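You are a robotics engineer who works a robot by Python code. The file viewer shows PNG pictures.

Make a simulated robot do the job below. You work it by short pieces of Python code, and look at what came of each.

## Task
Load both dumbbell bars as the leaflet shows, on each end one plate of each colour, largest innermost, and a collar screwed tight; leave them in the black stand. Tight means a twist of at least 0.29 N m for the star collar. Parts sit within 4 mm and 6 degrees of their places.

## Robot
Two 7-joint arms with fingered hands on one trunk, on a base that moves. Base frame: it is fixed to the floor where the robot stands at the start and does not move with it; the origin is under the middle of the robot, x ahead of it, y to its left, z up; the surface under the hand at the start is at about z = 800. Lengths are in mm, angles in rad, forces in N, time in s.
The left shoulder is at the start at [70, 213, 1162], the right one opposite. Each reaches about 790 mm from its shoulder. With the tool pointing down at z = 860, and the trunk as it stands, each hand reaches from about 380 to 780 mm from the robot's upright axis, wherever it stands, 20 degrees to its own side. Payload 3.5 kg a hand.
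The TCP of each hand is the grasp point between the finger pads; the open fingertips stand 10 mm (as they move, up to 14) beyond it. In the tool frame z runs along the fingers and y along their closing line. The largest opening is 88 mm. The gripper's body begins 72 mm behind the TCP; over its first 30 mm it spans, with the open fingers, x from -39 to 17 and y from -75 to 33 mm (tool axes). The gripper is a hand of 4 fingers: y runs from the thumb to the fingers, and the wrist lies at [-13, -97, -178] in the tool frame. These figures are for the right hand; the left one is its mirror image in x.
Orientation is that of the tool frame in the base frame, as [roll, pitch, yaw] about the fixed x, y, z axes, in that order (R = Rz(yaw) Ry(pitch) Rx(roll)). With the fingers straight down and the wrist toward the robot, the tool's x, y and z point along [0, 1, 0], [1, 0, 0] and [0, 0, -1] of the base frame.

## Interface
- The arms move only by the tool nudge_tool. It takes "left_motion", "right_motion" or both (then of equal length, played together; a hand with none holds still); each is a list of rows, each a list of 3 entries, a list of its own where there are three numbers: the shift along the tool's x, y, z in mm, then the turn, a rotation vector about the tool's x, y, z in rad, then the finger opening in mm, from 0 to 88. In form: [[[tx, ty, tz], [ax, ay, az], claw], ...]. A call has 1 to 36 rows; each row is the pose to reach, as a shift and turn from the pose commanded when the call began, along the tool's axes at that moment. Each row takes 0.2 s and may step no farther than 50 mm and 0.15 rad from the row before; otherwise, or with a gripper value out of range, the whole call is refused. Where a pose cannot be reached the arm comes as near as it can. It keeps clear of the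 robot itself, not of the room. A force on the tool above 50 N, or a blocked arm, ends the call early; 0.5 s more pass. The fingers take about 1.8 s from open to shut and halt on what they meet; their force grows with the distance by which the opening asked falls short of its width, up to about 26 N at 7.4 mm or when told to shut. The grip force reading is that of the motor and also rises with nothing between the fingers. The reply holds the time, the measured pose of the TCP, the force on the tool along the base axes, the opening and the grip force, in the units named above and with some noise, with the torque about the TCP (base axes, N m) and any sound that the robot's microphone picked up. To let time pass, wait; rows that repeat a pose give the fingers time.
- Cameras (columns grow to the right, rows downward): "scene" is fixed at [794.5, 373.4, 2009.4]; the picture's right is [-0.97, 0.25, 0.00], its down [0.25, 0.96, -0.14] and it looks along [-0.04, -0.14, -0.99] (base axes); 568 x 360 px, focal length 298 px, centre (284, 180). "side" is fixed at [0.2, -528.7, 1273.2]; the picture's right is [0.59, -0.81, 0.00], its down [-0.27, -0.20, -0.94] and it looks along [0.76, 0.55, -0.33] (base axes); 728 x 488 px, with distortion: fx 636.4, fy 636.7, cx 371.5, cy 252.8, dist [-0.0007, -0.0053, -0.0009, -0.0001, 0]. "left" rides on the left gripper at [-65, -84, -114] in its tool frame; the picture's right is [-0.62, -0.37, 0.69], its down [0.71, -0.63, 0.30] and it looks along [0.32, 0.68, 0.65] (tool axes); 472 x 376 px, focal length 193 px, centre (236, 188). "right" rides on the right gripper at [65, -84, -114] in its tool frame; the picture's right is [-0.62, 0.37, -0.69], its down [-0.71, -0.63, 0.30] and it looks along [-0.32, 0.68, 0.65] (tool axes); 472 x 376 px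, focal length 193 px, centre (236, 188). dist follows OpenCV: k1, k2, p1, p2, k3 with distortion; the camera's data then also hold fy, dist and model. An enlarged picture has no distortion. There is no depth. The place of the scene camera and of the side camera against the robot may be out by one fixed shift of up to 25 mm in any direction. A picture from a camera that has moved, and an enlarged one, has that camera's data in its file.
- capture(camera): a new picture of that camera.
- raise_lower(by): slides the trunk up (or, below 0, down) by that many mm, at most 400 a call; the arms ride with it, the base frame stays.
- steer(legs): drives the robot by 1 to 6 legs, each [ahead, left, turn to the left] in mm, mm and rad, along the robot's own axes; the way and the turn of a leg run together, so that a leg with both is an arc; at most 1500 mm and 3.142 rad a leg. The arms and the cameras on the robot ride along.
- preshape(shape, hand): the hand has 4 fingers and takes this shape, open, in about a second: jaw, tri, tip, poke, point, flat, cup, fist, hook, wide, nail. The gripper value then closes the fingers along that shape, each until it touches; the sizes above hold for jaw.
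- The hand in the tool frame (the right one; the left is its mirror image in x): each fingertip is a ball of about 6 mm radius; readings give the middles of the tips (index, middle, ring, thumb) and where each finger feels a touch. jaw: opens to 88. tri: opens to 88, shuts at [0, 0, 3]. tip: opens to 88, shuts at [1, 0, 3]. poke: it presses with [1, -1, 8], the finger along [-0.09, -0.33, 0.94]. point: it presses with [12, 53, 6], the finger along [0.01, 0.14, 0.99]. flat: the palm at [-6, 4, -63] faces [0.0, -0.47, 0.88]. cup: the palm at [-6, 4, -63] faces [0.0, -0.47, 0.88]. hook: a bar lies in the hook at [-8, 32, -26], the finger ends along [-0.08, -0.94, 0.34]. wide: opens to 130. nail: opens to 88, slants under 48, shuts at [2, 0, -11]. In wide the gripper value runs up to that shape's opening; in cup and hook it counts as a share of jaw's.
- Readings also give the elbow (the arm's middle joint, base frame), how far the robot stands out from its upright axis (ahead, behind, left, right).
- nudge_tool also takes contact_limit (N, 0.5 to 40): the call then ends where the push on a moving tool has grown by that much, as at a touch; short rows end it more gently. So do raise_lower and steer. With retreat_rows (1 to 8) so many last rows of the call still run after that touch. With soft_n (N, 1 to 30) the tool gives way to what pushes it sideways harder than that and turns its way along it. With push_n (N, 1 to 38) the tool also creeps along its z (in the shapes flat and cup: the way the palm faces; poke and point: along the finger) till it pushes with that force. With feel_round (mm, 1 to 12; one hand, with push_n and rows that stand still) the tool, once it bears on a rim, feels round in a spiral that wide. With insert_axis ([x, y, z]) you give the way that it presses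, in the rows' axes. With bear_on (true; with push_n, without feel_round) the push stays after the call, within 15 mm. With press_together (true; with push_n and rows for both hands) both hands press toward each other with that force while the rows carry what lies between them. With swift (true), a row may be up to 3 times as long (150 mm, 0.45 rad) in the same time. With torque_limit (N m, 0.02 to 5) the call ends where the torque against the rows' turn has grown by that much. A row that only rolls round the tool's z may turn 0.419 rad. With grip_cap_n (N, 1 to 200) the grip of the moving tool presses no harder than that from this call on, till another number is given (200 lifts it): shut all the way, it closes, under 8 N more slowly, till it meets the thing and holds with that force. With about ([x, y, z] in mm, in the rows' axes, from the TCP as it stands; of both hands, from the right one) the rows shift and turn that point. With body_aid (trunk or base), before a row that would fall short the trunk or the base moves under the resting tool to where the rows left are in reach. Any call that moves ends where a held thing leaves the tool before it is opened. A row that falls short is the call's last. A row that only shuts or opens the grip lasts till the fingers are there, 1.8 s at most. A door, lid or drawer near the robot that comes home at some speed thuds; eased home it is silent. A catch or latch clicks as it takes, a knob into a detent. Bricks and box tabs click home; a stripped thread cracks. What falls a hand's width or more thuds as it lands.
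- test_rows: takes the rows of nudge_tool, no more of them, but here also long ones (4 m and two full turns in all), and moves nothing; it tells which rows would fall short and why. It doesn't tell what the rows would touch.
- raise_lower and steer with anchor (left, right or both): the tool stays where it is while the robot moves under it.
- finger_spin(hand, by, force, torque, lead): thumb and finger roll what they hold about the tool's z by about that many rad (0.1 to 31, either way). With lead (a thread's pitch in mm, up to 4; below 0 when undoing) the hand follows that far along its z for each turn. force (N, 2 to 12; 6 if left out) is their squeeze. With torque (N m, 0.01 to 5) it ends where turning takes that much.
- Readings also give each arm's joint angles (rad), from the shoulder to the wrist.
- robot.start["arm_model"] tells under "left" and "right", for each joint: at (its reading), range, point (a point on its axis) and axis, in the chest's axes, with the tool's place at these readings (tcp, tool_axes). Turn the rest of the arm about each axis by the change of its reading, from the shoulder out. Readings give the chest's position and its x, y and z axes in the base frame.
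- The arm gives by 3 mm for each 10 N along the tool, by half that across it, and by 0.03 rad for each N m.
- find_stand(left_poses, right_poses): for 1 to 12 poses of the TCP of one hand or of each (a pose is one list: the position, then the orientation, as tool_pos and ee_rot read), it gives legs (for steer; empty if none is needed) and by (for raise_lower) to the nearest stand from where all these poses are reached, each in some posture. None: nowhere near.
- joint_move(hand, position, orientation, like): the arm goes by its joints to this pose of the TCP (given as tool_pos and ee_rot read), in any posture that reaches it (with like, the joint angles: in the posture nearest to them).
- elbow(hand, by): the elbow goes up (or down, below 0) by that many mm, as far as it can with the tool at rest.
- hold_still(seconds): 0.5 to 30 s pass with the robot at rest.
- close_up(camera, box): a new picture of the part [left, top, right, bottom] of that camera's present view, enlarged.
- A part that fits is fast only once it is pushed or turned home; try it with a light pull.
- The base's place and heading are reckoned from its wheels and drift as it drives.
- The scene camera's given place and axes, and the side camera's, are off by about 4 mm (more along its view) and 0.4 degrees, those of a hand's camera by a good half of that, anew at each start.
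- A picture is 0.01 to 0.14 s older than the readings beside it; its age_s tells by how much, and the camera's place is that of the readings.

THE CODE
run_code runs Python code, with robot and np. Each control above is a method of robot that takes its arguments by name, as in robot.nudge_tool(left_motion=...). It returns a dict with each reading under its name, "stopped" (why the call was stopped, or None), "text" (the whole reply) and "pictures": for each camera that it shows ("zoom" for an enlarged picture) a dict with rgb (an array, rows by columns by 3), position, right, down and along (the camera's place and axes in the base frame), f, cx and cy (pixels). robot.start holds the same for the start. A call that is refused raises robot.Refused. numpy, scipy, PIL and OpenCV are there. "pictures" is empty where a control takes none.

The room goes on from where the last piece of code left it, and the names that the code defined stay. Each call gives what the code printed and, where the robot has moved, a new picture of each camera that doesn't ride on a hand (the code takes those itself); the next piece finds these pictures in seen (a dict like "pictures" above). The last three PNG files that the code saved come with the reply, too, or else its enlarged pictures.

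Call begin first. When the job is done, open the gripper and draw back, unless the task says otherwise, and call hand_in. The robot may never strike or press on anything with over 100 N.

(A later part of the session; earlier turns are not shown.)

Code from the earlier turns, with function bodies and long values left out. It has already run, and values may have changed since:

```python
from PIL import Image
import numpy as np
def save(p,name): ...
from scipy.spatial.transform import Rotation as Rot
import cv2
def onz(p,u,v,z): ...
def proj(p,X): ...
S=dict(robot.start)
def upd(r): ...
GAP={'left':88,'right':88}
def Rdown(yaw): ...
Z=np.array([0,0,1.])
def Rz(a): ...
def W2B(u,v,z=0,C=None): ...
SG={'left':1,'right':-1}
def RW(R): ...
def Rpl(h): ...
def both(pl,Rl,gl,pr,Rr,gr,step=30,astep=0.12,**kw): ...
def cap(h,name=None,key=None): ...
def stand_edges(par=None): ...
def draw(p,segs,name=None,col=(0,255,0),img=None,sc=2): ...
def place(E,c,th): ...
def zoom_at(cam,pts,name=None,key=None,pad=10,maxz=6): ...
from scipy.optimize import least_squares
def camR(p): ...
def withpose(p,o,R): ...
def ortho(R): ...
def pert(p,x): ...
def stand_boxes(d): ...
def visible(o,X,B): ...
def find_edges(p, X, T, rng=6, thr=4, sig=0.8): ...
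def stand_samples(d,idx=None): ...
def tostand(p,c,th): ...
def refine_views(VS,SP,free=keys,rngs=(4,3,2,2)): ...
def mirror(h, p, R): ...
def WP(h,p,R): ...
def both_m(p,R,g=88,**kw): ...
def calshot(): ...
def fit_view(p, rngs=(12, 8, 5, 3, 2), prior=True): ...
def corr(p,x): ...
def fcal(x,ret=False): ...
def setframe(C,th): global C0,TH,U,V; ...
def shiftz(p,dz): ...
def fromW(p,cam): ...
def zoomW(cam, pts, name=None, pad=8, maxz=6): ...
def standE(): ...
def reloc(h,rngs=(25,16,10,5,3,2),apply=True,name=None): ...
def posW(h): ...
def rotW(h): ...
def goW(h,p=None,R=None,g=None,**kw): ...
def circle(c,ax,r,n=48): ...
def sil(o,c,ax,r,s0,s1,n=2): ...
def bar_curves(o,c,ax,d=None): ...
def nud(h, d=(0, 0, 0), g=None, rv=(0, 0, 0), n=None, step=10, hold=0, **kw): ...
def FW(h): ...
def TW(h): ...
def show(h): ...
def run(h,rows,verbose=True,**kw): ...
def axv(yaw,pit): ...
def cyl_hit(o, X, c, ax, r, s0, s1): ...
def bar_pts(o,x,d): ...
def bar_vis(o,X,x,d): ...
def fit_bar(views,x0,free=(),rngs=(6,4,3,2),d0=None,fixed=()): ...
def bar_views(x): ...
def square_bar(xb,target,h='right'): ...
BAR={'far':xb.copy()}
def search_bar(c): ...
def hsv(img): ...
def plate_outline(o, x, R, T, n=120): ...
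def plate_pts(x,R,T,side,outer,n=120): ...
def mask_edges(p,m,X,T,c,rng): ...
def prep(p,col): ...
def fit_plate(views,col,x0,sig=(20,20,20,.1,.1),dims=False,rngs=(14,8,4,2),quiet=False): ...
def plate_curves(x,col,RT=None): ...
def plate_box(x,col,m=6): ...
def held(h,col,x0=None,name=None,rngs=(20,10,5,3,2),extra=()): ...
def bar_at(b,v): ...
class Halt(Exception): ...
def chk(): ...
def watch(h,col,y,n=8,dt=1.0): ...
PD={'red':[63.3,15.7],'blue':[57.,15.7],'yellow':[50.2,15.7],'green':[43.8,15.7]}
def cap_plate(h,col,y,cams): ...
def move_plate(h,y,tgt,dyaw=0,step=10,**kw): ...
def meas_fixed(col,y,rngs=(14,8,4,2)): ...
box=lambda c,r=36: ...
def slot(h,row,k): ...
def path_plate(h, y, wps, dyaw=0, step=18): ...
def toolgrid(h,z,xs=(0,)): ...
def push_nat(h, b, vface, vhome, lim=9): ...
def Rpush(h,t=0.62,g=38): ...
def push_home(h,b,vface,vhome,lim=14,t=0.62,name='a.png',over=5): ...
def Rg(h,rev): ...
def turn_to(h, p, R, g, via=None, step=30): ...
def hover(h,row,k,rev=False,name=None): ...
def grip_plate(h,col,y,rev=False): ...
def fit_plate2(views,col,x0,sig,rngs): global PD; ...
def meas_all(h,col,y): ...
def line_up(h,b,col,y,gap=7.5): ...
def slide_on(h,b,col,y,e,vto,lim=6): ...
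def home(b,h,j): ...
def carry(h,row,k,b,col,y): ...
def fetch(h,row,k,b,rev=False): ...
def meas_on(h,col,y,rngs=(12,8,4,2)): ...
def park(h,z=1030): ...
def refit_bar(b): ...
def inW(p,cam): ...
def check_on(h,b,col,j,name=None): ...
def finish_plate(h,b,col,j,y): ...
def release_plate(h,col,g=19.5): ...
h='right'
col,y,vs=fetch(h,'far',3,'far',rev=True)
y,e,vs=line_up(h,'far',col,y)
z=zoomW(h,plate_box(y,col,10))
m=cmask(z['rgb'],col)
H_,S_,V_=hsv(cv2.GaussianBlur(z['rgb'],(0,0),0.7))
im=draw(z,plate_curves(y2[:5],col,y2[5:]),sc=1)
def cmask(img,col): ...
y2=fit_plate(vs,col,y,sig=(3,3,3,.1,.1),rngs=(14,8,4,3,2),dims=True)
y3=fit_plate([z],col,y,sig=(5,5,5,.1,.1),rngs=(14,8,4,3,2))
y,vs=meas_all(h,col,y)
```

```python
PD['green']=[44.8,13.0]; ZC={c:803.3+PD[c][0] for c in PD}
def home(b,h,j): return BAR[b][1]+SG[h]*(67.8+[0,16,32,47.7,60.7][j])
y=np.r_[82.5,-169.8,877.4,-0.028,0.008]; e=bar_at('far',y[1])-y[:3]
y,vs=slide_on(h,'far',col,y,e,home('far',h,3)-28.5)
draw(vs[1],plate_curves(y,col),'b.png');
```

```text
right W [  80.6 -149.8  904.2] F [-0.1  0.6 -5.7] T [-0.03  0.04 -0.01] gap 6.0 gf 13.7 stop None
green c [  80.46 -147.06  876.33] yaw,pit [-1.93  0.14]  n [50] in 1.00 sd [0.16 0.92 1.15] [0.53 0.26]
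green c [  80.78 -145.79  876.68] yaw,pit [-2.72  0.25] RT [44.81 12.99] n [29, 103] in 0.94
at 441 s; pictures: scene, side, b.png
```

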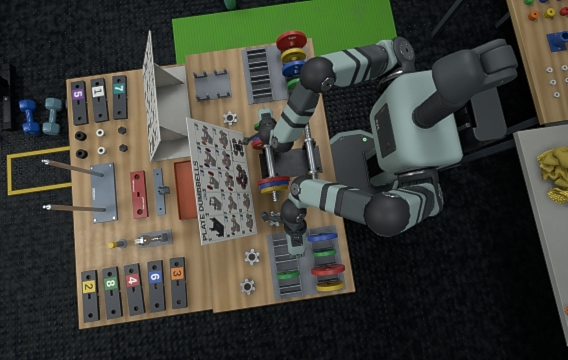

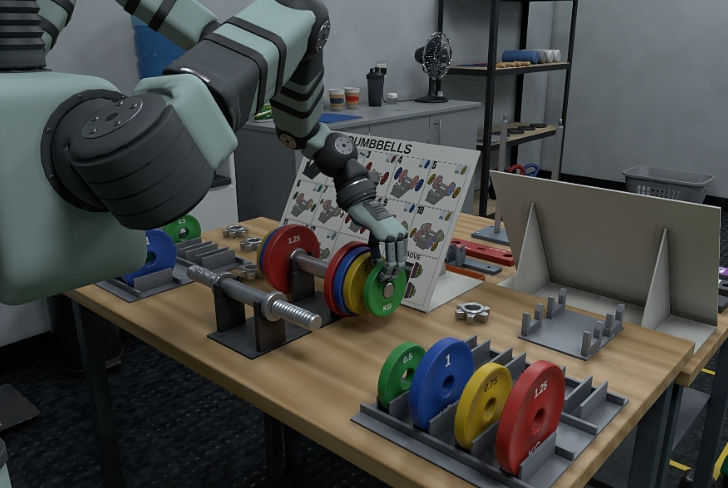

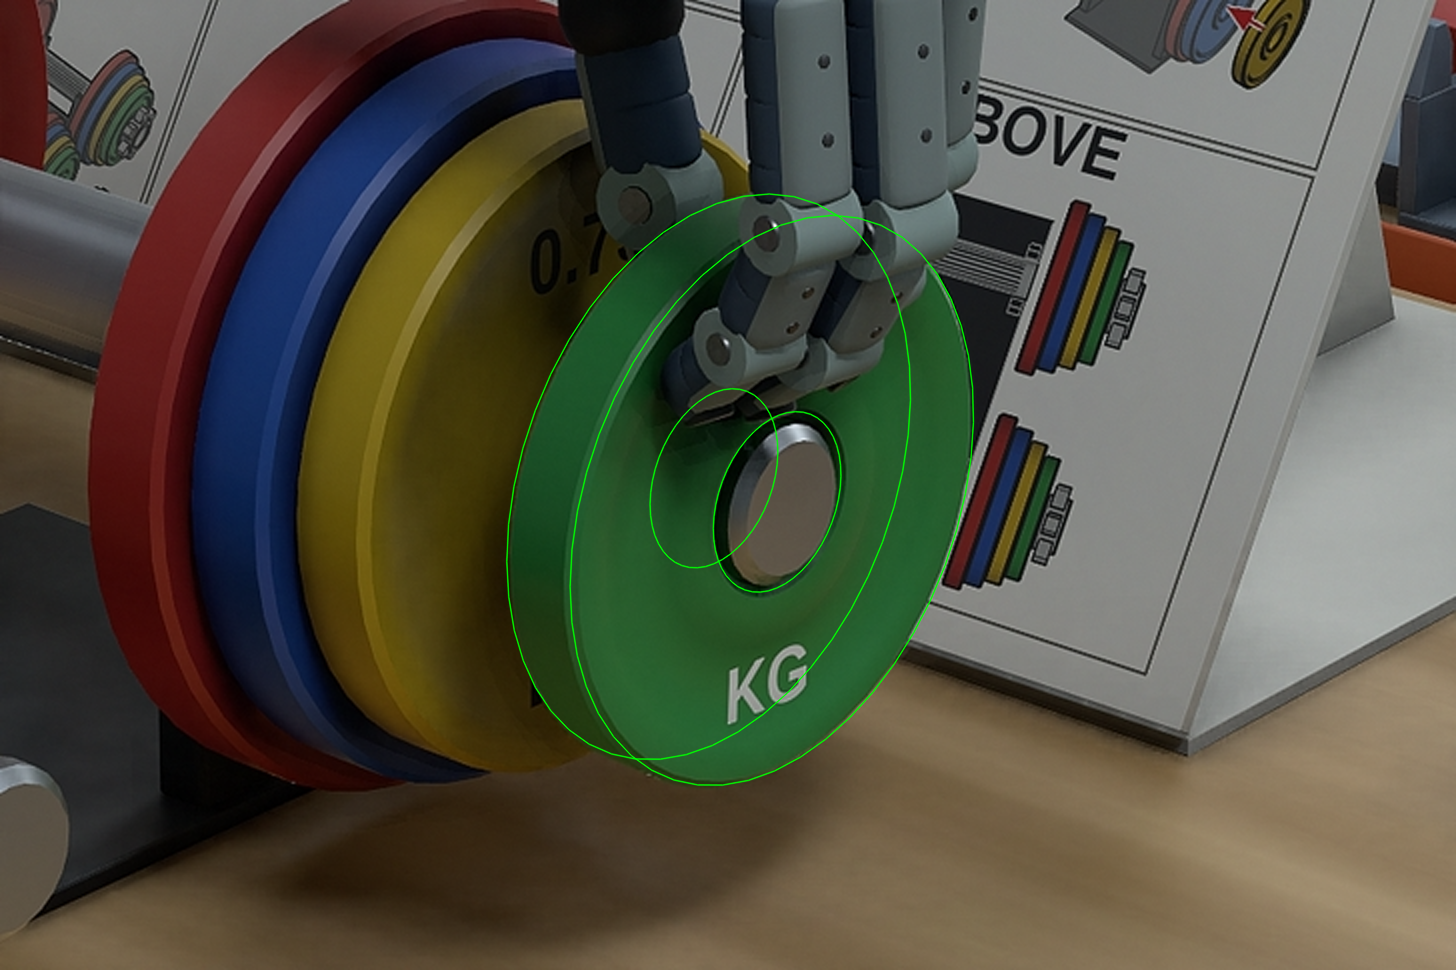

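```python
nud(h,[0,1.5,0],n=1)
release_plate(h,col,16.5); y2,vs=meas_on(h,col,y)
push_home(h,'far',y2[1]-7.5,home('far',h,4),name=None)
x=np.r_[bar_at('far',home('far',h,4)+6.5),0,0]; y2,vs=meas_on(h,col,x); print('home',x[1]); save(vs[1],'a.png')
park(h); refit_bar('far')
h='left'; col,y,vs=fetch(h,'far',2,'far',rev=True)
y,e,vs=line_up(h,'far',col,y)
y,vs=slide_on(h,'far',col,y,e,home('far',h,3)+27.5)
draw(vs[2],plate_curves(y,col),'b.png',sc=1);draw(vs[0],plate_curves(y,col),'c.png',sc=1);
```

```text
right W [  81.  -149.3  903.9] F [-0.1 -1.  -5.5] T [ 0.01 -0.01 -0.01] gap 6.0 gf 13.1 stop None
right W [  81.1 -149.3  903.8] F [-0.6  0.2 -4.7] T [-0.03  0.01  0.02] gap 6.0 gf 13.0 stop None
right W [  83.  -151.5  904.8] F [ 0.4 -5.9 -1.1] T [ 0.14  0.01 -0.02] gap 17.2 gf 0.0 stop None
right W [  81.7 -149.8  939.7] F [-0.8 -0.2  0.3] T [ 0.01 -0.01  0.01] gap 16.7 gf 0.1 stop None
right W [  81.2 -147.2  984.5] F [-0.3 -0.5 -0.7] T [ 0.   -0.01  0.  ] gap 16.7 gf 0.1 stop None
green c [  80.45 -145.93  875.51] yaw,pit [0.13 0.  ] RT [44.79 12.99] n [15, 120] in 0.93
right W [  81.4 -179.7  971.8] F [ 0.5 -0.  -0.4] T [-0.    0.04  0.  ] gap 36.8 gf 0.1 stop None
right W [  80.8 -174.3  885.2] F [-0.   0.1 -1.2] T [-0.02 -0.   -0.01] gap 36.8 gf 0.1 stop None
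right W [  80.4 -139.4  884.2] F [ -0.7 -11.9   3.2] T [-0.05  0.03  0.08] gap 37.5 gf 0.0 stop None
  tip face v [np.float64(-129.4981514275169), np.float64(-130.18889115468227)] home -129.47976475125478 [[7.3, 25.9, 9.3], None, None, [-0.1, -28.8, 9.5]]
right W [  79.2 -144.7  882.2] F [-0.7 -3.2 -0.7] T [-0.03 -0.01  0.08] gap 37.9 gf 0.0 stop None
right W [  79.5 -144.   972.4] F [0.2 0.3 0.9] T [-0.01 -0.    0.  ] gap 38.4 gf 0.0 stop None
green c [  80.48 -122.67  875.38] yaw,pit [0.34 0.03] RT [44.82 13.  ] n [58, 112] in 0.91
home -122.97976475125478
right W [  40.7 -298.  1030.6] F [-0.3 -0.3  0.2] T [ 0.01 -0.01  0.01] gap 38.4 gf 0.0 stop None
bar c [ 79.63  -1.03 876.14] yaw,pitch deg [0.5  0.01] n 459 in 0.79 {}
left W [ 76.6 428.9 973.6] F [-0.1  0.6  0.4] T [0.02 0.04 0.01] gap 38.3 gf 0.2 stop None
green c [ 74.91 429.35 848.39] yaw,pit [ 0.11 -0.48]  n [79] in 1.00 sd [0.06 0.07 0.17] [0.06 0.09]
left W [ 78.3 429.7 914. ] F [0.4 1.  0.7] T [-0.    0.02 -0.01] gap 32.2 gf 0.0 stop None
left W [ 77.8 430.5 878.8] F [0.6 0.4 0.7] T [ 0.04 -0.01 -0.01] gap 32.6 gf 0.0 stop None
left W [ 76.2 431.7 878.5] F [-0.2  1.5  1.5] T [ 0.03  0.04 -0.04] gap 8.2 gf 12.6 stop None
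  tips [[-4.9, 9.5, 3.8], [9.0, 9.2, 3.2], [23.1, 8.4, 1.0], [-1.5, -13.2, 2.2]]
left W [ 77.6 431.4 889.4] F [-0.2  0.2 -4.6] T [ 0.01 -0.03 -0.03] gap 6.9 gf 12.6 stop None
green c [ 76.53 428.51 859.24] yaw,pit [2.53 0.45]  n [77] in 0.96 sd [0.06 0.08 0.14] [0.08 0.11]
  in hand [ -1.03  -2.87 -30.16]
left W [ 78.6 187.2 911.2] F [ 0.4 -0.5 -4.9] T [ 0.08 -0.   -0.02] gap 6.6 gf 13.1 stop None
green c [ 75.96 184.49 880.49] yaw,pit [4.  0.4]  n [106] in 0.95 sd [0.05 0.08 0.12] [0.07 0.07]
green c [ 76.59 184.84 881.55] yaw,pit [3.92 0.79] RT [44.79 13.04] n [59, 77] in 0.92
  in hand [ -1.96  -2.4  -29.65]
left W [ 80.1 167.8 905.9] F [-0.2  0.3 -4.5] T [ 0.02 -0.05 -0.06] gap 6.6 gf 12.7 stop None
green c [ 77.9  164.84 874.93] yaw,pit [1.75 0.11]  n [91] in 0.91 sd [0.06 0.09 0.14] [0.08 0.08]
green c [ 78.16 166.7  876.31] yaw,pit [1.33 1.03] RT [44.83 13.05] n [58, 64] in 0.93
  err [ 0.02  0.   -0.13]
left W [ 81.4 142.9 905.8] F [-0.6 -0.4 -4.1] T [-0.02 -0.   -0.04] gap 6.5 gf 13.4 stop None
green c [ 78.09 140.76 874.73] yaw,pit [0.55 1.26]  n [53] in 0.94 sd [0.06 0.22 0.2 ] [0.28 0.31]
green c [ 78.36 141.76 876.32] yaw,pit [0.67 0.81] RT [44.83 13.03] n [58, 53] in 0.98
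at 479 s; pictures: scene, side, a.png, b.png, c.png
```

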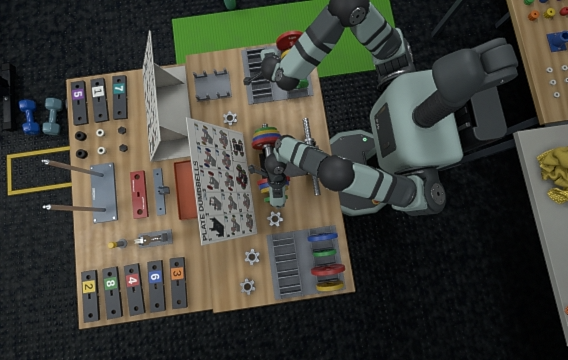

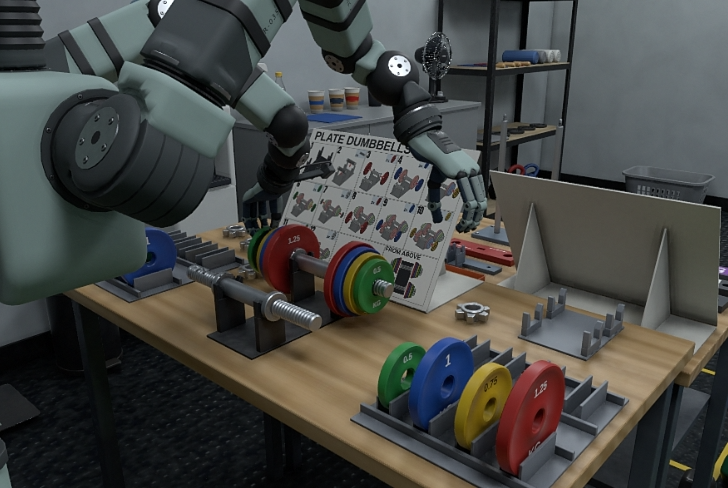

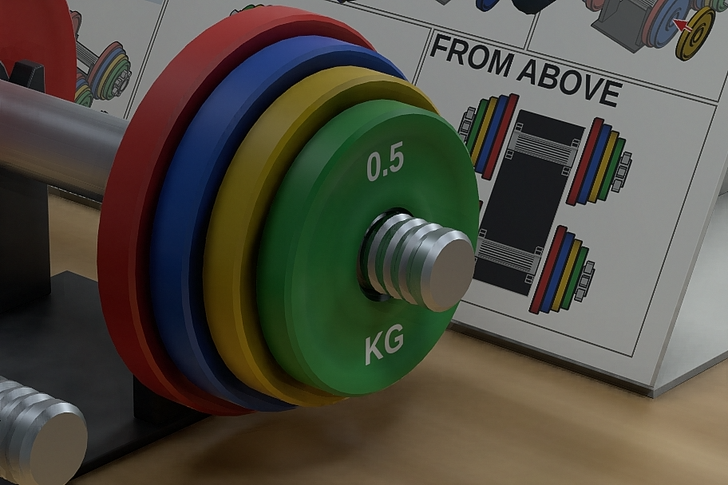

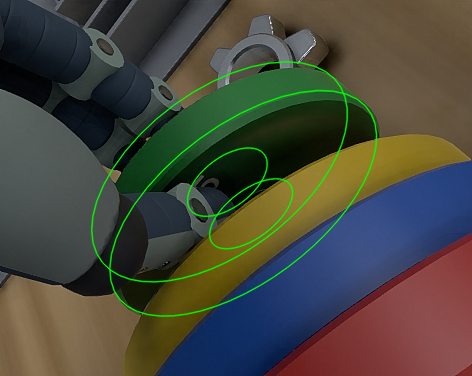

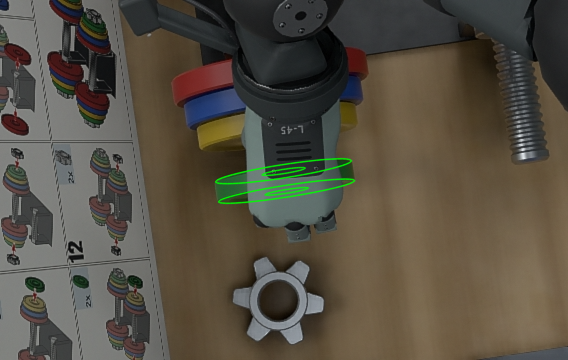

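```python
release_plate(h,col,16.5); y2,vs=meas_on(h,col,y)
push_home(h,'far',y2[1]+7.5,home('far',h,4),name=None)
turn_to('left',[60,300,1000],Rdown(0),88)
x=np.r_[bar_at('far',home('far',h,4)-6.5),0,0]; y2,vs=meas_on(h,col,x); print('home',x[1]); refit_bar('far')
zoomW('scene',[[0,-160,876],[160,250,876],[0,250,876],[160,-160,876]],'a.png')
zoomW('scene',[[60,100,876],[100,170,876]],'b.png')
zoomW('side',[[60,-110,850],[100,-170,900],[60,-170,900],[100,-110,850]],'c.png');
```

```text
left W [ 81.8 143.2 905.3] F [-1.6  0.4 -2.9] T [-0.02  0.05 -0.01] gap 6.5 gf 13.2 stop None
left W [ 80.5 146.7 905.5] F [ 0.1  4.9 -0.2] T [-0.11  0.04  0.02] gap 16.0 gf 0.0 stop None
left W [ 81.1 143.7 941.7] F [0.3 0.1 0.8] T [-0.01  0.01 -0.03] gap 13.9 gf 0.1 stop None
left W [ 81.6 143.5 986. ] F [-0.8  0.4  0.4] T [0.03 0.   0.  ] gap 13.9 gf 0.1 stop None
green c [ 77.7  143.54 875.71] yaw,pit [0.34 0.46] RT [44.82 13.05] n [52, 58] in 0.98
left W [ 76.2 173.6 972.8] F [-0.6 -0.3 -0.1] T [-0.    0.02 -0.01] gap 34.4 gf 0.0 stop None
left W [ 79.  171.8 882.8] F [ 0.  -0.3  0.3] T [-0.02 -0.   -0.01] gap 34.4 gf 0.1 stop None
left W [ 79.2 136.4 884.8] F [-0.6  6.1  1.5] T [ 0.08  0.03 -0.09] gap 38.5 gf 0.0 stop None
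  tip face v [np.float64(126.32954134538403), np.float64(127.70500639348148)] home 127.47098459528772 [[-8.5, 25.8, 9.1], None, None, [-0.6, -29.1, 9.6]]
left W [ 78.6 140.8 883.3] F [-0.4  0.6 -0.1] T [-0.01 -0.02  0.  ] gap 37.0 gf 0.1 stop None
left W [ 78.8 144.  974.3] F [-0.6  0.3 -0.1] T [-0.01 -0.01 -0.01] gap 36.7 gf 0.1 stop None
left W [ 59.1 299.  999.7] F [0.3 0.6 0.3] T [0.03 0.01 0.  ] gap 82.5 gf 0.1 stop None
green c [ 77.9  119.98 876.01] yaw,pit [0.32 0.75] RT [44.84 13.05] n [108, 38] in 0.84
home 120.97098459528772
bar c [ 79.81  -1.05 876.14] yaw,pitch deg [0.43 0.01] n 440 in 0.78 {}
at 500 s; pictures: scene, side, a.png, b.png, c.png
```

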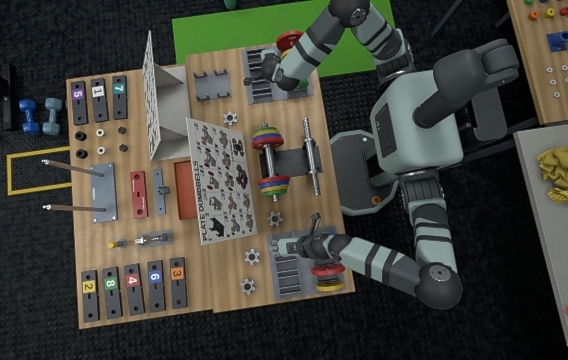

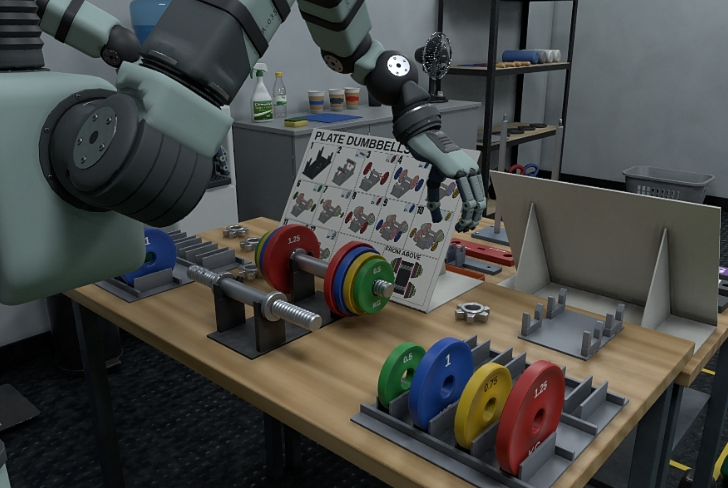

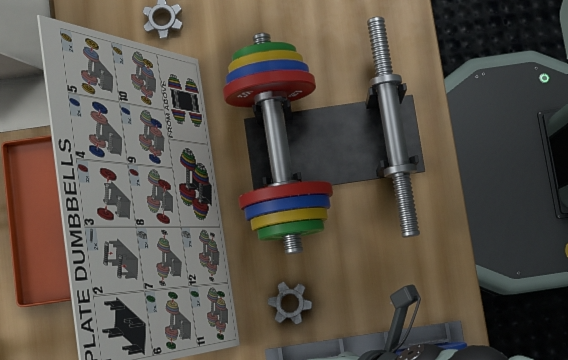

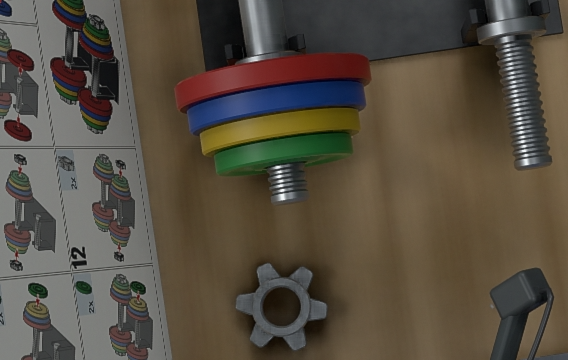

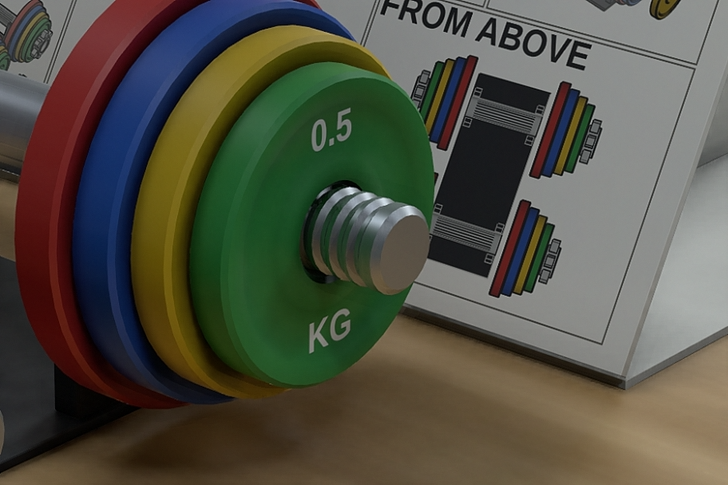

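```python
CP=dict(r1=18.4,r0=13.9,rl=29.6,w0=6.0,w1=3.2,dz=4.0)
def collar_model(d=None,side=1):
    # edges on the face turned to the camera; origin mid-plane, z the axis (side=+1: +z face)
    d=d or CP; L=[circle([0,0,10*side],Z,d['r1'],60),circle([0,0,10*side],Z,d['r0'],48)]
    for k in range(6):
        R=Rz(k*np.pi/3); z=(10-d['dz'])*side
        a=np.array([[21,-d['w0']+(d['w0']-d['w1'])*0.2,z],[d['rl'],-d['w1'],z],[d['rl'],d['w1'],z],[21,d['w0']-(d['w0']-d['w1'])*0.2,z]])@R.T
        for i in range(3):
            s=np.linspace(0.12,0.88,5)[:,None]; L.append(a[i]+(a[i+1]-a[i])*s)
    return L
def collar_curves(c,R,d=None,side=1): return [l@R.T+c for l in collar_model(d,side)]
def fit_collar(views,c,R,sig=(5,5,5,.1,.1,.2),rngs=(8,5,3,2),free=(),quiet=False,sides=None):
    x=np.zeros(6+len(free)); d=dict(CP); c=np.array(c,float)
    def pose(x): return c+x[:3],R@Rot.from_rotvec(x[3:6]).as_matrix()
    def pts(x,side):
        dd=dict(CP);dd.update({k:CP[k]+x[6+j] for j,k in enumerate(free)}); cc,RR=pose(x); return collar_curves(cc,RR,dd,side)
    sg=np.r_[sig,[2]*len(free)]; m=len(sg)
    for rng in rngs:
        obs=[]
        for p in views:
            cc,RR=pose(x); side=1 if (np.array(p['position'])-cc)@RR[:,2]>0 else -1
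            L=pts(x,side);X=np.concatenate(L);T=np.concatenate([np.gradient(l,axis=0) for l in L]);T/=np.linalg.norm(T,axis=1)[:,None]
            vi=np.where(~cyl_hit(np.array(p['position']),X,cc,RR[:,2],19.2,-9.8,9.8))[0]
            i,q,n,g=find_edges(p,X[vi],T[vi],rng,thr=4); obs.append((vi[i],q,n,side))
        f=lambda x:np.concatenate([((proj(p,np.concatenate(pts(x,o[3]))[o[0]])-o[1])*o[2]).sum(1)/1.5 for p,o in zip(views,obs)]+[x/sg])
        def loss(z):
            fs=max(.8,rng/4)**2/2.25; r=np.empty((3,len(z))); t=1+z/fs; r[0]=fs*np.log(t);r[1]=1/t;r[2]=-1/t**2/fs
            r[0,-m:]=z[-m:];r[1,-m:]=1;r[2,-m:]=0; return r
        r=least_squares(f,x,loss=loss,x_scale=[1,1,1,.03,.03,.03]+[1]*len(free),max_nfev=30); x=r.x
    cc,RR=pose(x); q=float(np.mean(np.abs(r.fun[:-m])<0.8))
    if not quiet: print('collar',cc,'axis',RR[:,2],'lobe dir',RR[:,0],'n',[len(o[0]) for o in obs],'in %.2f'%q,{k:round(CP[k]+x[6+j],2) for j,k in enumerate(free)})
    return cc,RR,q,x
def find_flat_collar(views,c):
    best=None
    for a in np.radians(np.arange(0,60,10)):
        r=fit_collar(views,c,Rz(a),sig=(4,4,.5,.005,.005,.3),rngs=(10,6,3),quiet=True)
        if best is None or r[2]>best[2]: best=r
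    return fit_collar(views,best[0],best[1],sig=(4,4,.5,.005,.005,.3),rngs=(4,3,2))
cbox=lambda c,r=36,hh=12:[np.array(c)+[a,b,z] for a in(-r,r) for b in(-r,r) for z in(-hh,hh)]
h='right'; turn_to(h,[150,-260,1000],Rdown(0.2),70)
upd(robot.preshape(shape='tip',hand=h)); GAP[h]=88
goW(h,[222,-228,900],Rdown(0.2),76)
c0=np.array([222,-225,810.5]); z=zoomW(h,cbox(c0),pad=4); zs=zoomW('side',cbox(c0)); zc=zoomW('scene',cbox(c0))
print(onz(z,236,188,820))
cc,RR,q,_=find_flat_collar([z],c0)
cc,RR,q,x_=fit_collar([z],cc,RR,sig=(4,4,.3,.005,.005,.3),rngs=(3,2,2),free=('r1','r0','rl','w0','w1','dz'))
draw(z,collar_curves(cc,RR),'a.png',sc=3); draw(zs,collar_curves(cc,RR),'b.png'); print(S['right_fingertips'])
```

```text
right W [ 150.1 -260.3 1000.4] F [-0.2 -0.3 -0.7] T [-0.02 -0.   -0.05] gap 70.4 gf 0.1 stop None
right W [ 223.8 -229.   898.9] F [-0.1 -0.6 -0.8] T [ 0.   -0.01 -0.01] gap 77.6 gf 0.1 stop None
[ 210.59 -221.43  820.  ]
collar [ 221.89 -222.76  813.31] axis [-0.01  0.    1.  ] lobe dir [0.87 0.49 0.01] n [170] in 0.98 {}
collar [ 221.96 -222.78  813.31] axis [-0.01  0.    1.  ] lobe dir [0.87 0.5  0.01] n [170] in 0.98 {'r1': np.float64(18.58), 'r0': np.float64(14.02), 'rl': np.float64(29.79), 'w0': np.float64(5.83), 'w1': np.float64(2.75), 'dz': np.float64(4.26)}
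[[-0.2, 44.1, 4.0], [-7.0, -2.8, -39.9], [-20.8, -5.5, -47.4], [0.4, -44.0, 2.4]]
at 506 s; pictures: scene, side, a.png, b.png
```

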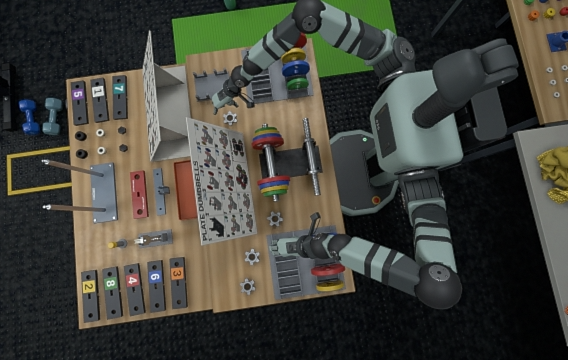

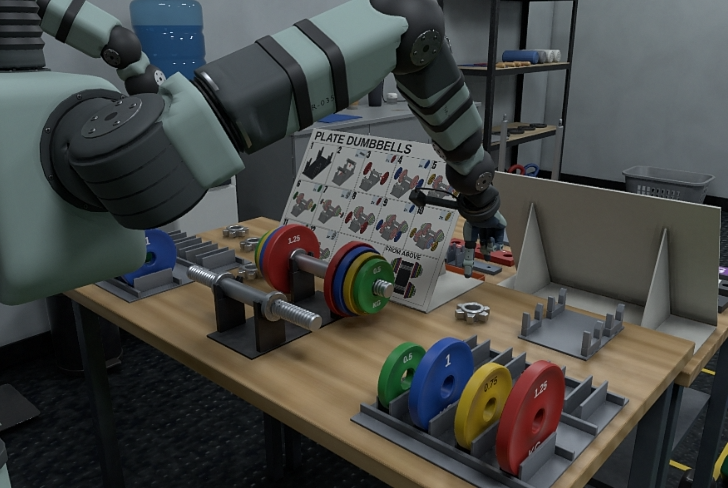

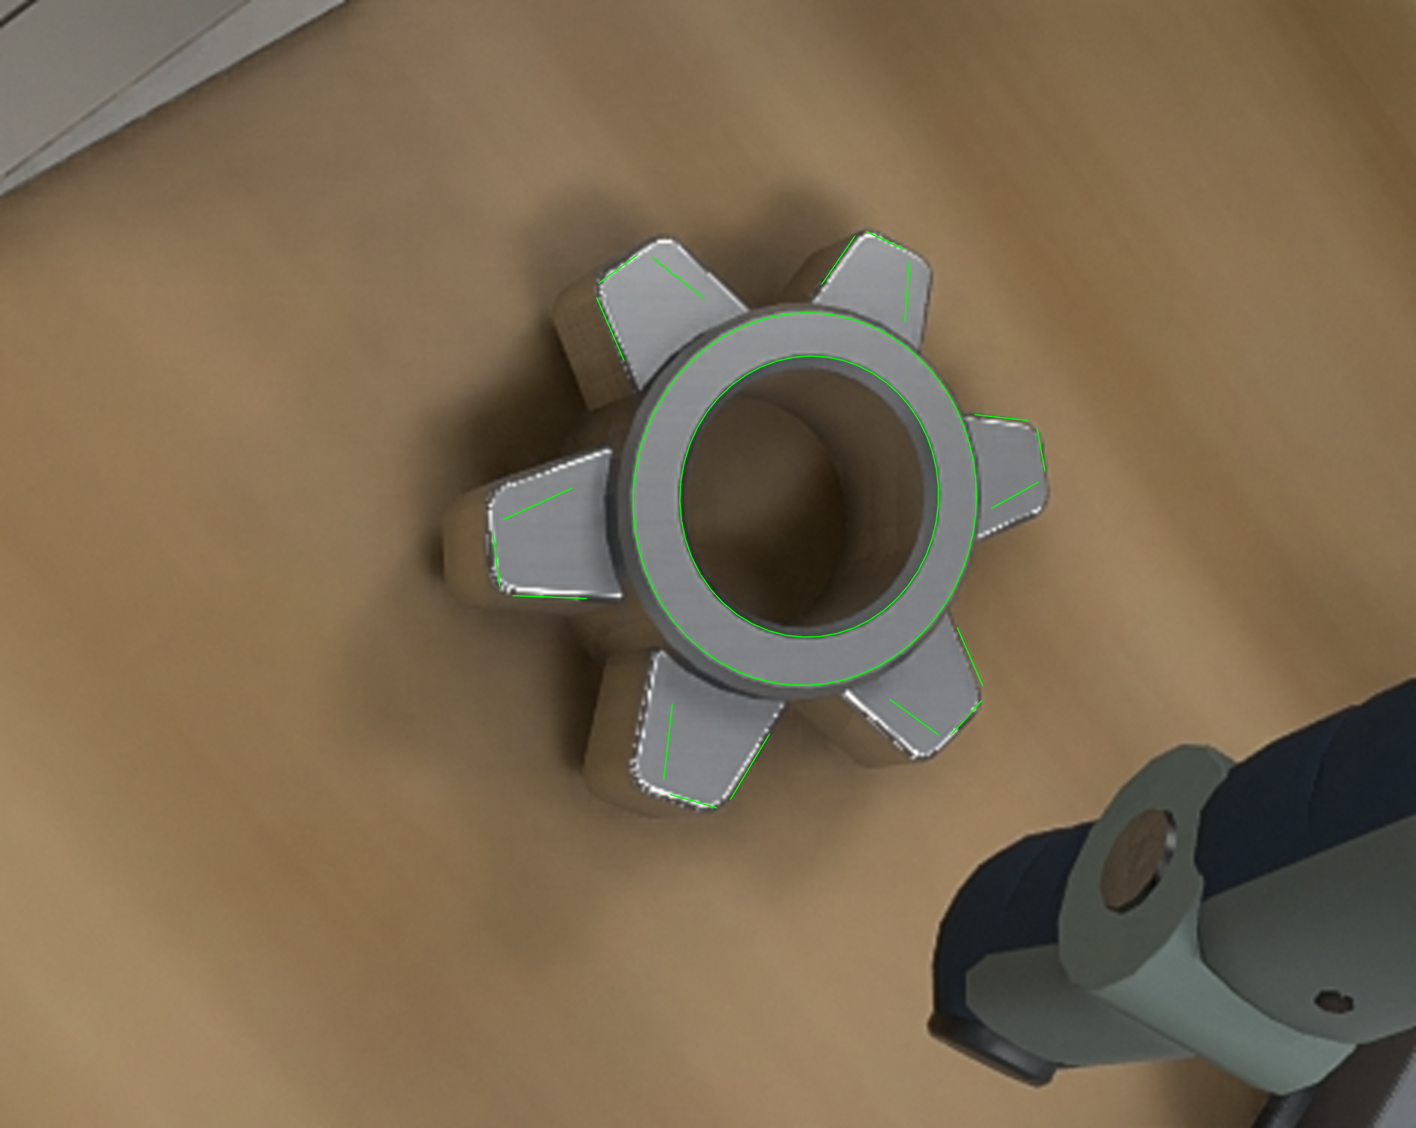

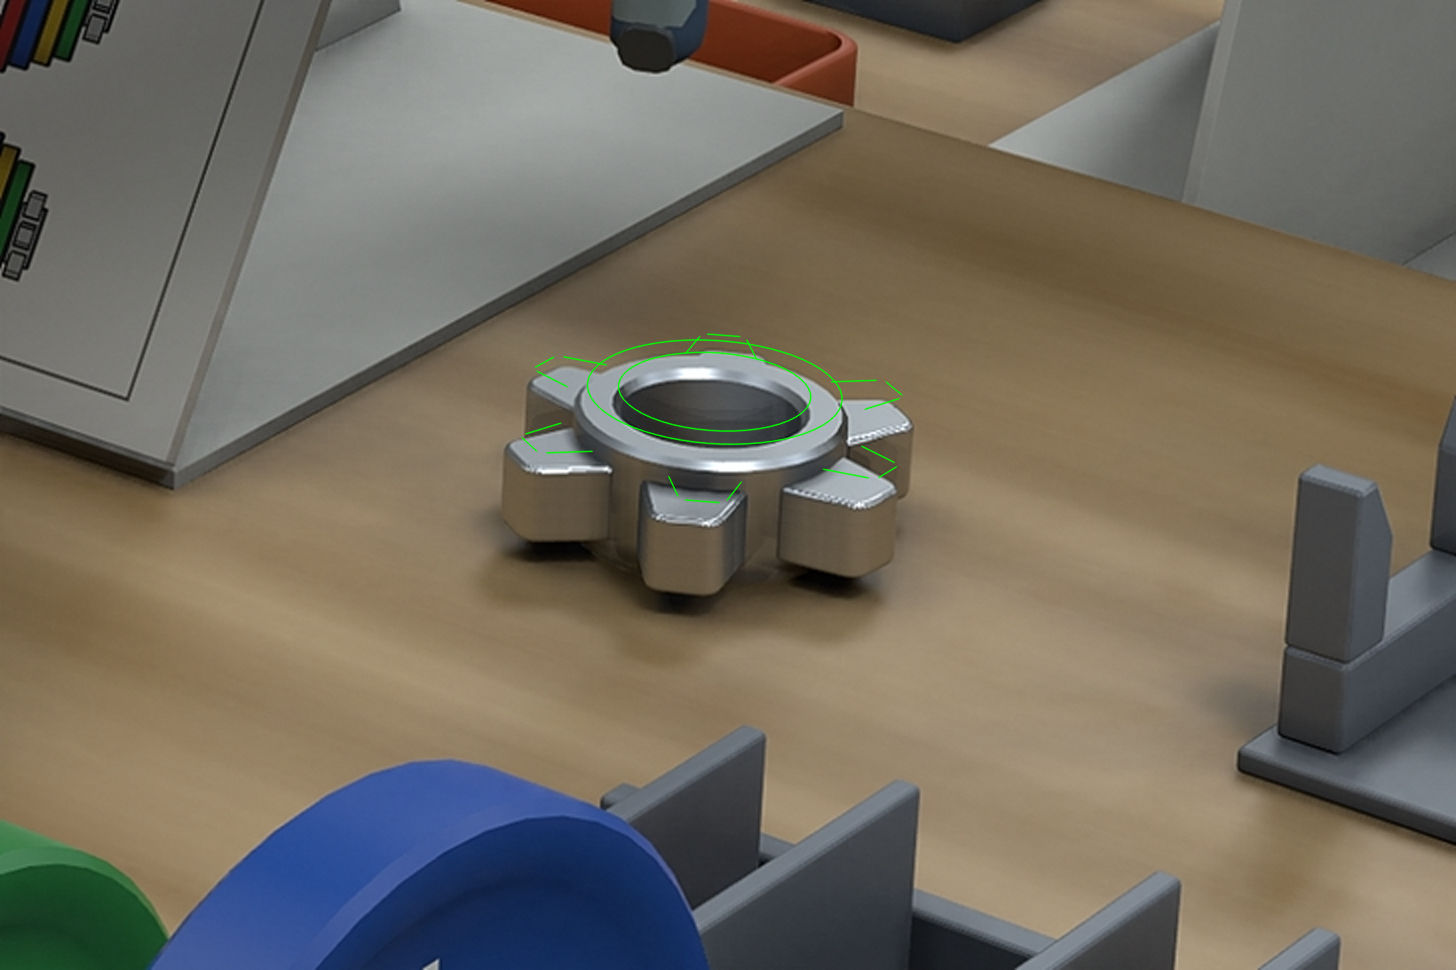

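```python
CP.update(r1=18.75,r0=14.15,rl=30.3,w0=6.7,w1=4.0,dz=4.2)
cc,RR,q,x_=fit_collar([z],cc+[1,-1,-2.8],RR@Rz(-0.035),sig=(4,4,.01,.002,.002,.3),rngs=(6,4,3,2,2),free=('r1','r0','rl','w0','w1','dz'))
for j,k in enumerate(('r1','r0','rl','w0','w1','dz')): CP[k]+=float(x_[6+j])
c2,R2,q,_=fit_collar([zs,zc],cc,RR,sig=(4,4,4,.005,.005,.3),rngs=(10,6,4,3,2))
draw(z,collar_curves(cc,RR),'a.png',sc=2); draw(zs,collar_curves(c2,R2),'b.png')
print(np.degrees(np.arctan2(RR[1,0],RR[0,0])),np.degrees(np.arctan2(R2[1,0],R2[0,0])))
```

```text
collar [ 223.29 -223.38  810.51] axis [-0.01  0.    1.  ] lobe dir [0.9  0.44 0.01] n [199] in 0.98 {'r1': np.float64(18.85), 'r0': np.float64(14.22), 'rl': np.float64(30.21), 'w0': np.float64(7.28), 'w1': np.float64(4.54), 'dz': np.float64(4.41)}
collar [ 222.15 -222.37  810.48] axis [-0.01 -0.    1.  ] lobe dir [0.89 0.45 0.01] n [173, 196] in 0.96 {}
26.40221804715142 26.516387731632765
at 506 s; pictures: a.png, b.png
```

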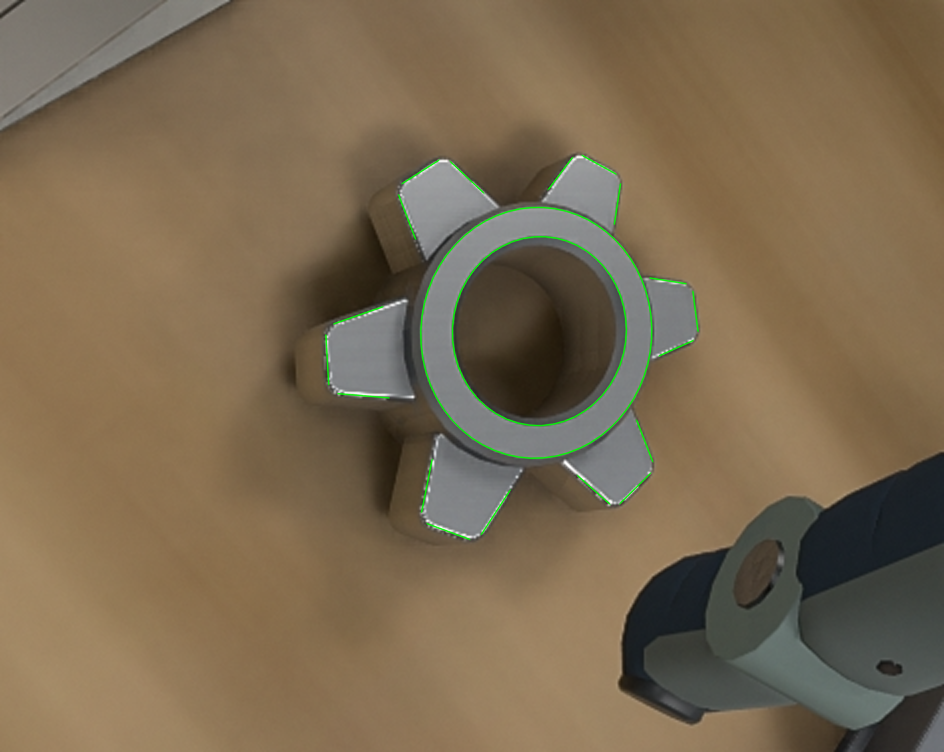

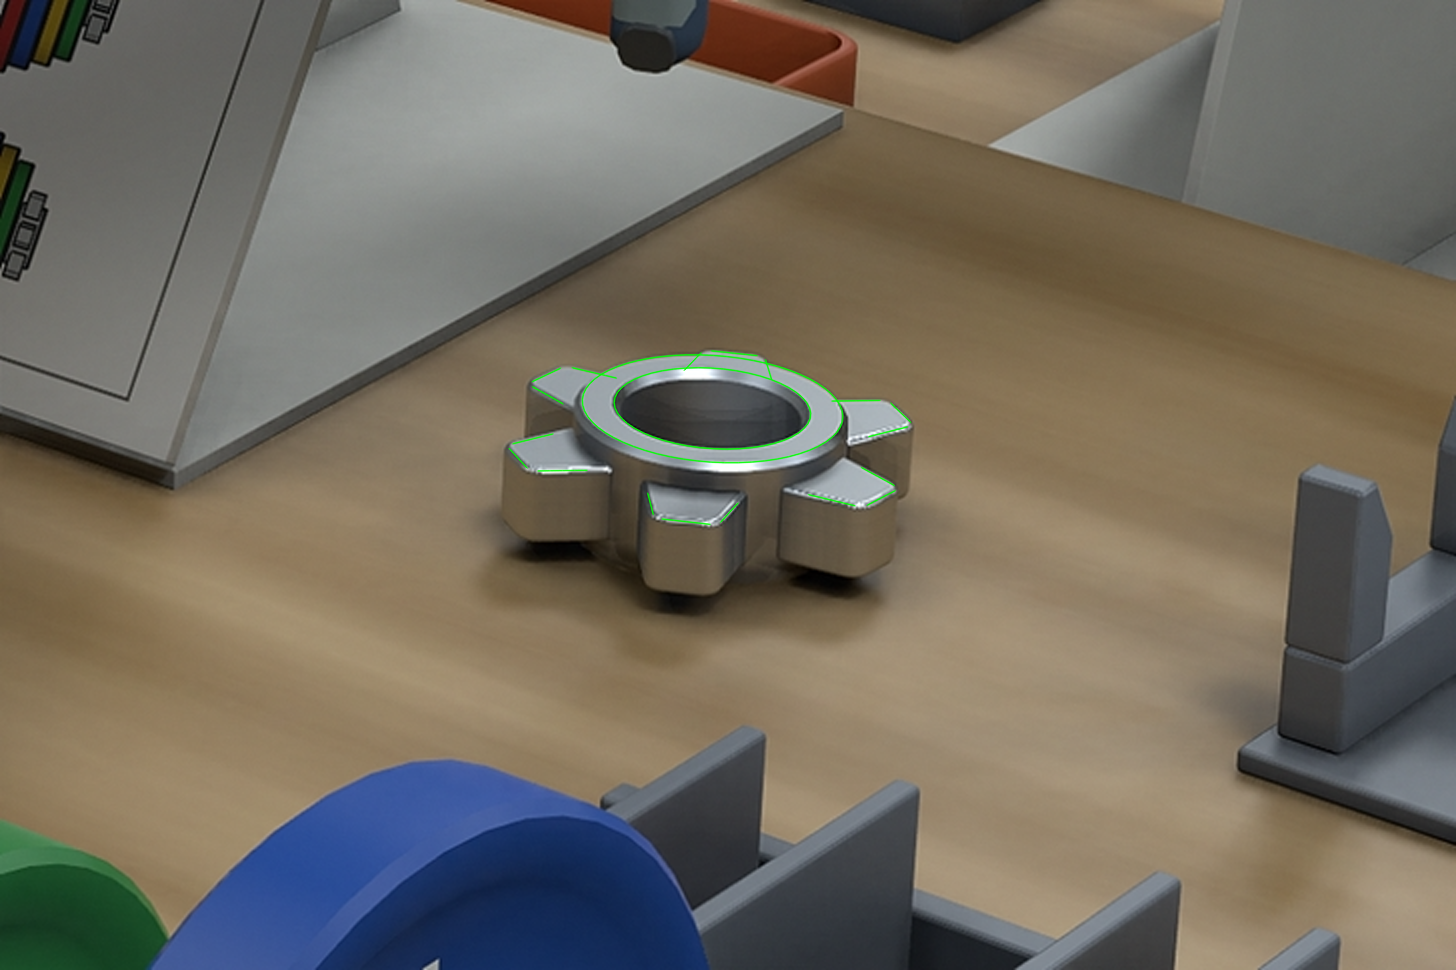

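```python
def grab_collar(h,cc,yaw,capn=12):
    R=Rdown(yaw)
    goW(h,[cc[0],cc[1],845],R,66,step=15); chk()
    goW(h,[cc[0],cc[1],815],R,66,step=5,contact_limit=4)
    nud(h,g=0,hold=2,grip_cap_n=capn); chk(); print('  tips',S[h+'_fingertips'],S.get(h+'_touch'))
    nud(h,[0,0,10],step=3,hold=2); chk(); print('  tips',S[h+'_fingertips'],S.get(h+'_touch'),S[h+'_mean force'])
INH={}
def held_collar(h,guess=None,name=None,rngs=(14,8,5,3,2)):
    # pose of the held collar in the tool frame; lobe 0 along tool x
    g=guess or INH.get(h) or (np.array([0,0,4.]),np.eye(3))
    c=posW(h)+rotW(h)@g[0]; R=rotW(h)@g[1]
    z=zoomW(h,[c+R@[a,b,k] for a in(-34,34) for b in(-34,34) for k in(-10,10)],pad=2)
    cc,RR,q,_=fit_collar([z],c,R,sig=(4,4,4,.15,.15,.15),rngs=rngs,quiet=True)
    t=rotW(h).T@(cc-posW(h)); Rt=rotW(h).T@RR
    print('  collar W',cc,'axis',RR[:,2],'| in hand',t,'rot deg',np.degrees(Rot.from_matrix(Rt).as_rotvec()),'q %.2f'%q)
    if name: draw(z,collar_curves(cc,RR,side=-1),name)
    INH[h]=(t,Rt); return cc,RR,q
grab_collar(h,(cc+c2)/2,np.radians(-3.6))
cc,RR,q=held_collar(h,name='a.png')
zoomW('side',cbox(cc,45,30),'b.png');
```

```text
right W [ 221.8 -221.9  845. ] F [-0.2 -0.3 -0.5] T [-0.    0.02 -0.01] gap 63.3 gf 0.0 stop None
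right W [ 222.7 -223.1  816.8] F [-0.9 -0.2  0.8] T [0.01 0.01 0.02] gap 66.0 gf 0.0 stop None
right W [ 222.9 -223.1  817.2] F [ 1.4 -0.2  0.9] T [-0.02 -0.03  0.06] gap 33.8 gf 5.4 stop None
  tips [[-0.6, 21.9, 4.1], [-7.3, -2.9, -46.3], [-20.6, -5.6, -52.4], [0.4, -25.2, 3.1]] [[-1.1, 18.6, 3.0], None, None, [0.5, -22.2, 3.1]]
right W [ 222.3 -223.7  825.1] F [ 0.1  0.2 -1.6] T [ 0.01  0.01 -0.03] gap 33.2 gf 12.1 stop None
  tips [[0.9, 20.6, 3.1], [-6.5, -1.9, -49.6], [-20.6, -2.7, -54.8], [0.4, -25.2, 3.1]] [[0.2, 17.6, 3.4], None, None, [0.5, -22.5, 3.2]] [-0.12, 0.11, -2.11]
  collar W [ 220.79 -224.08  819.37] axis [ 0. -0. -1.] | in hand [-0.46 -1.54  5.73] rot deg [ 0.2   0.12 -0.61] q 0.96
at 513 s; pictures: scene, side, a.png, b.png
```

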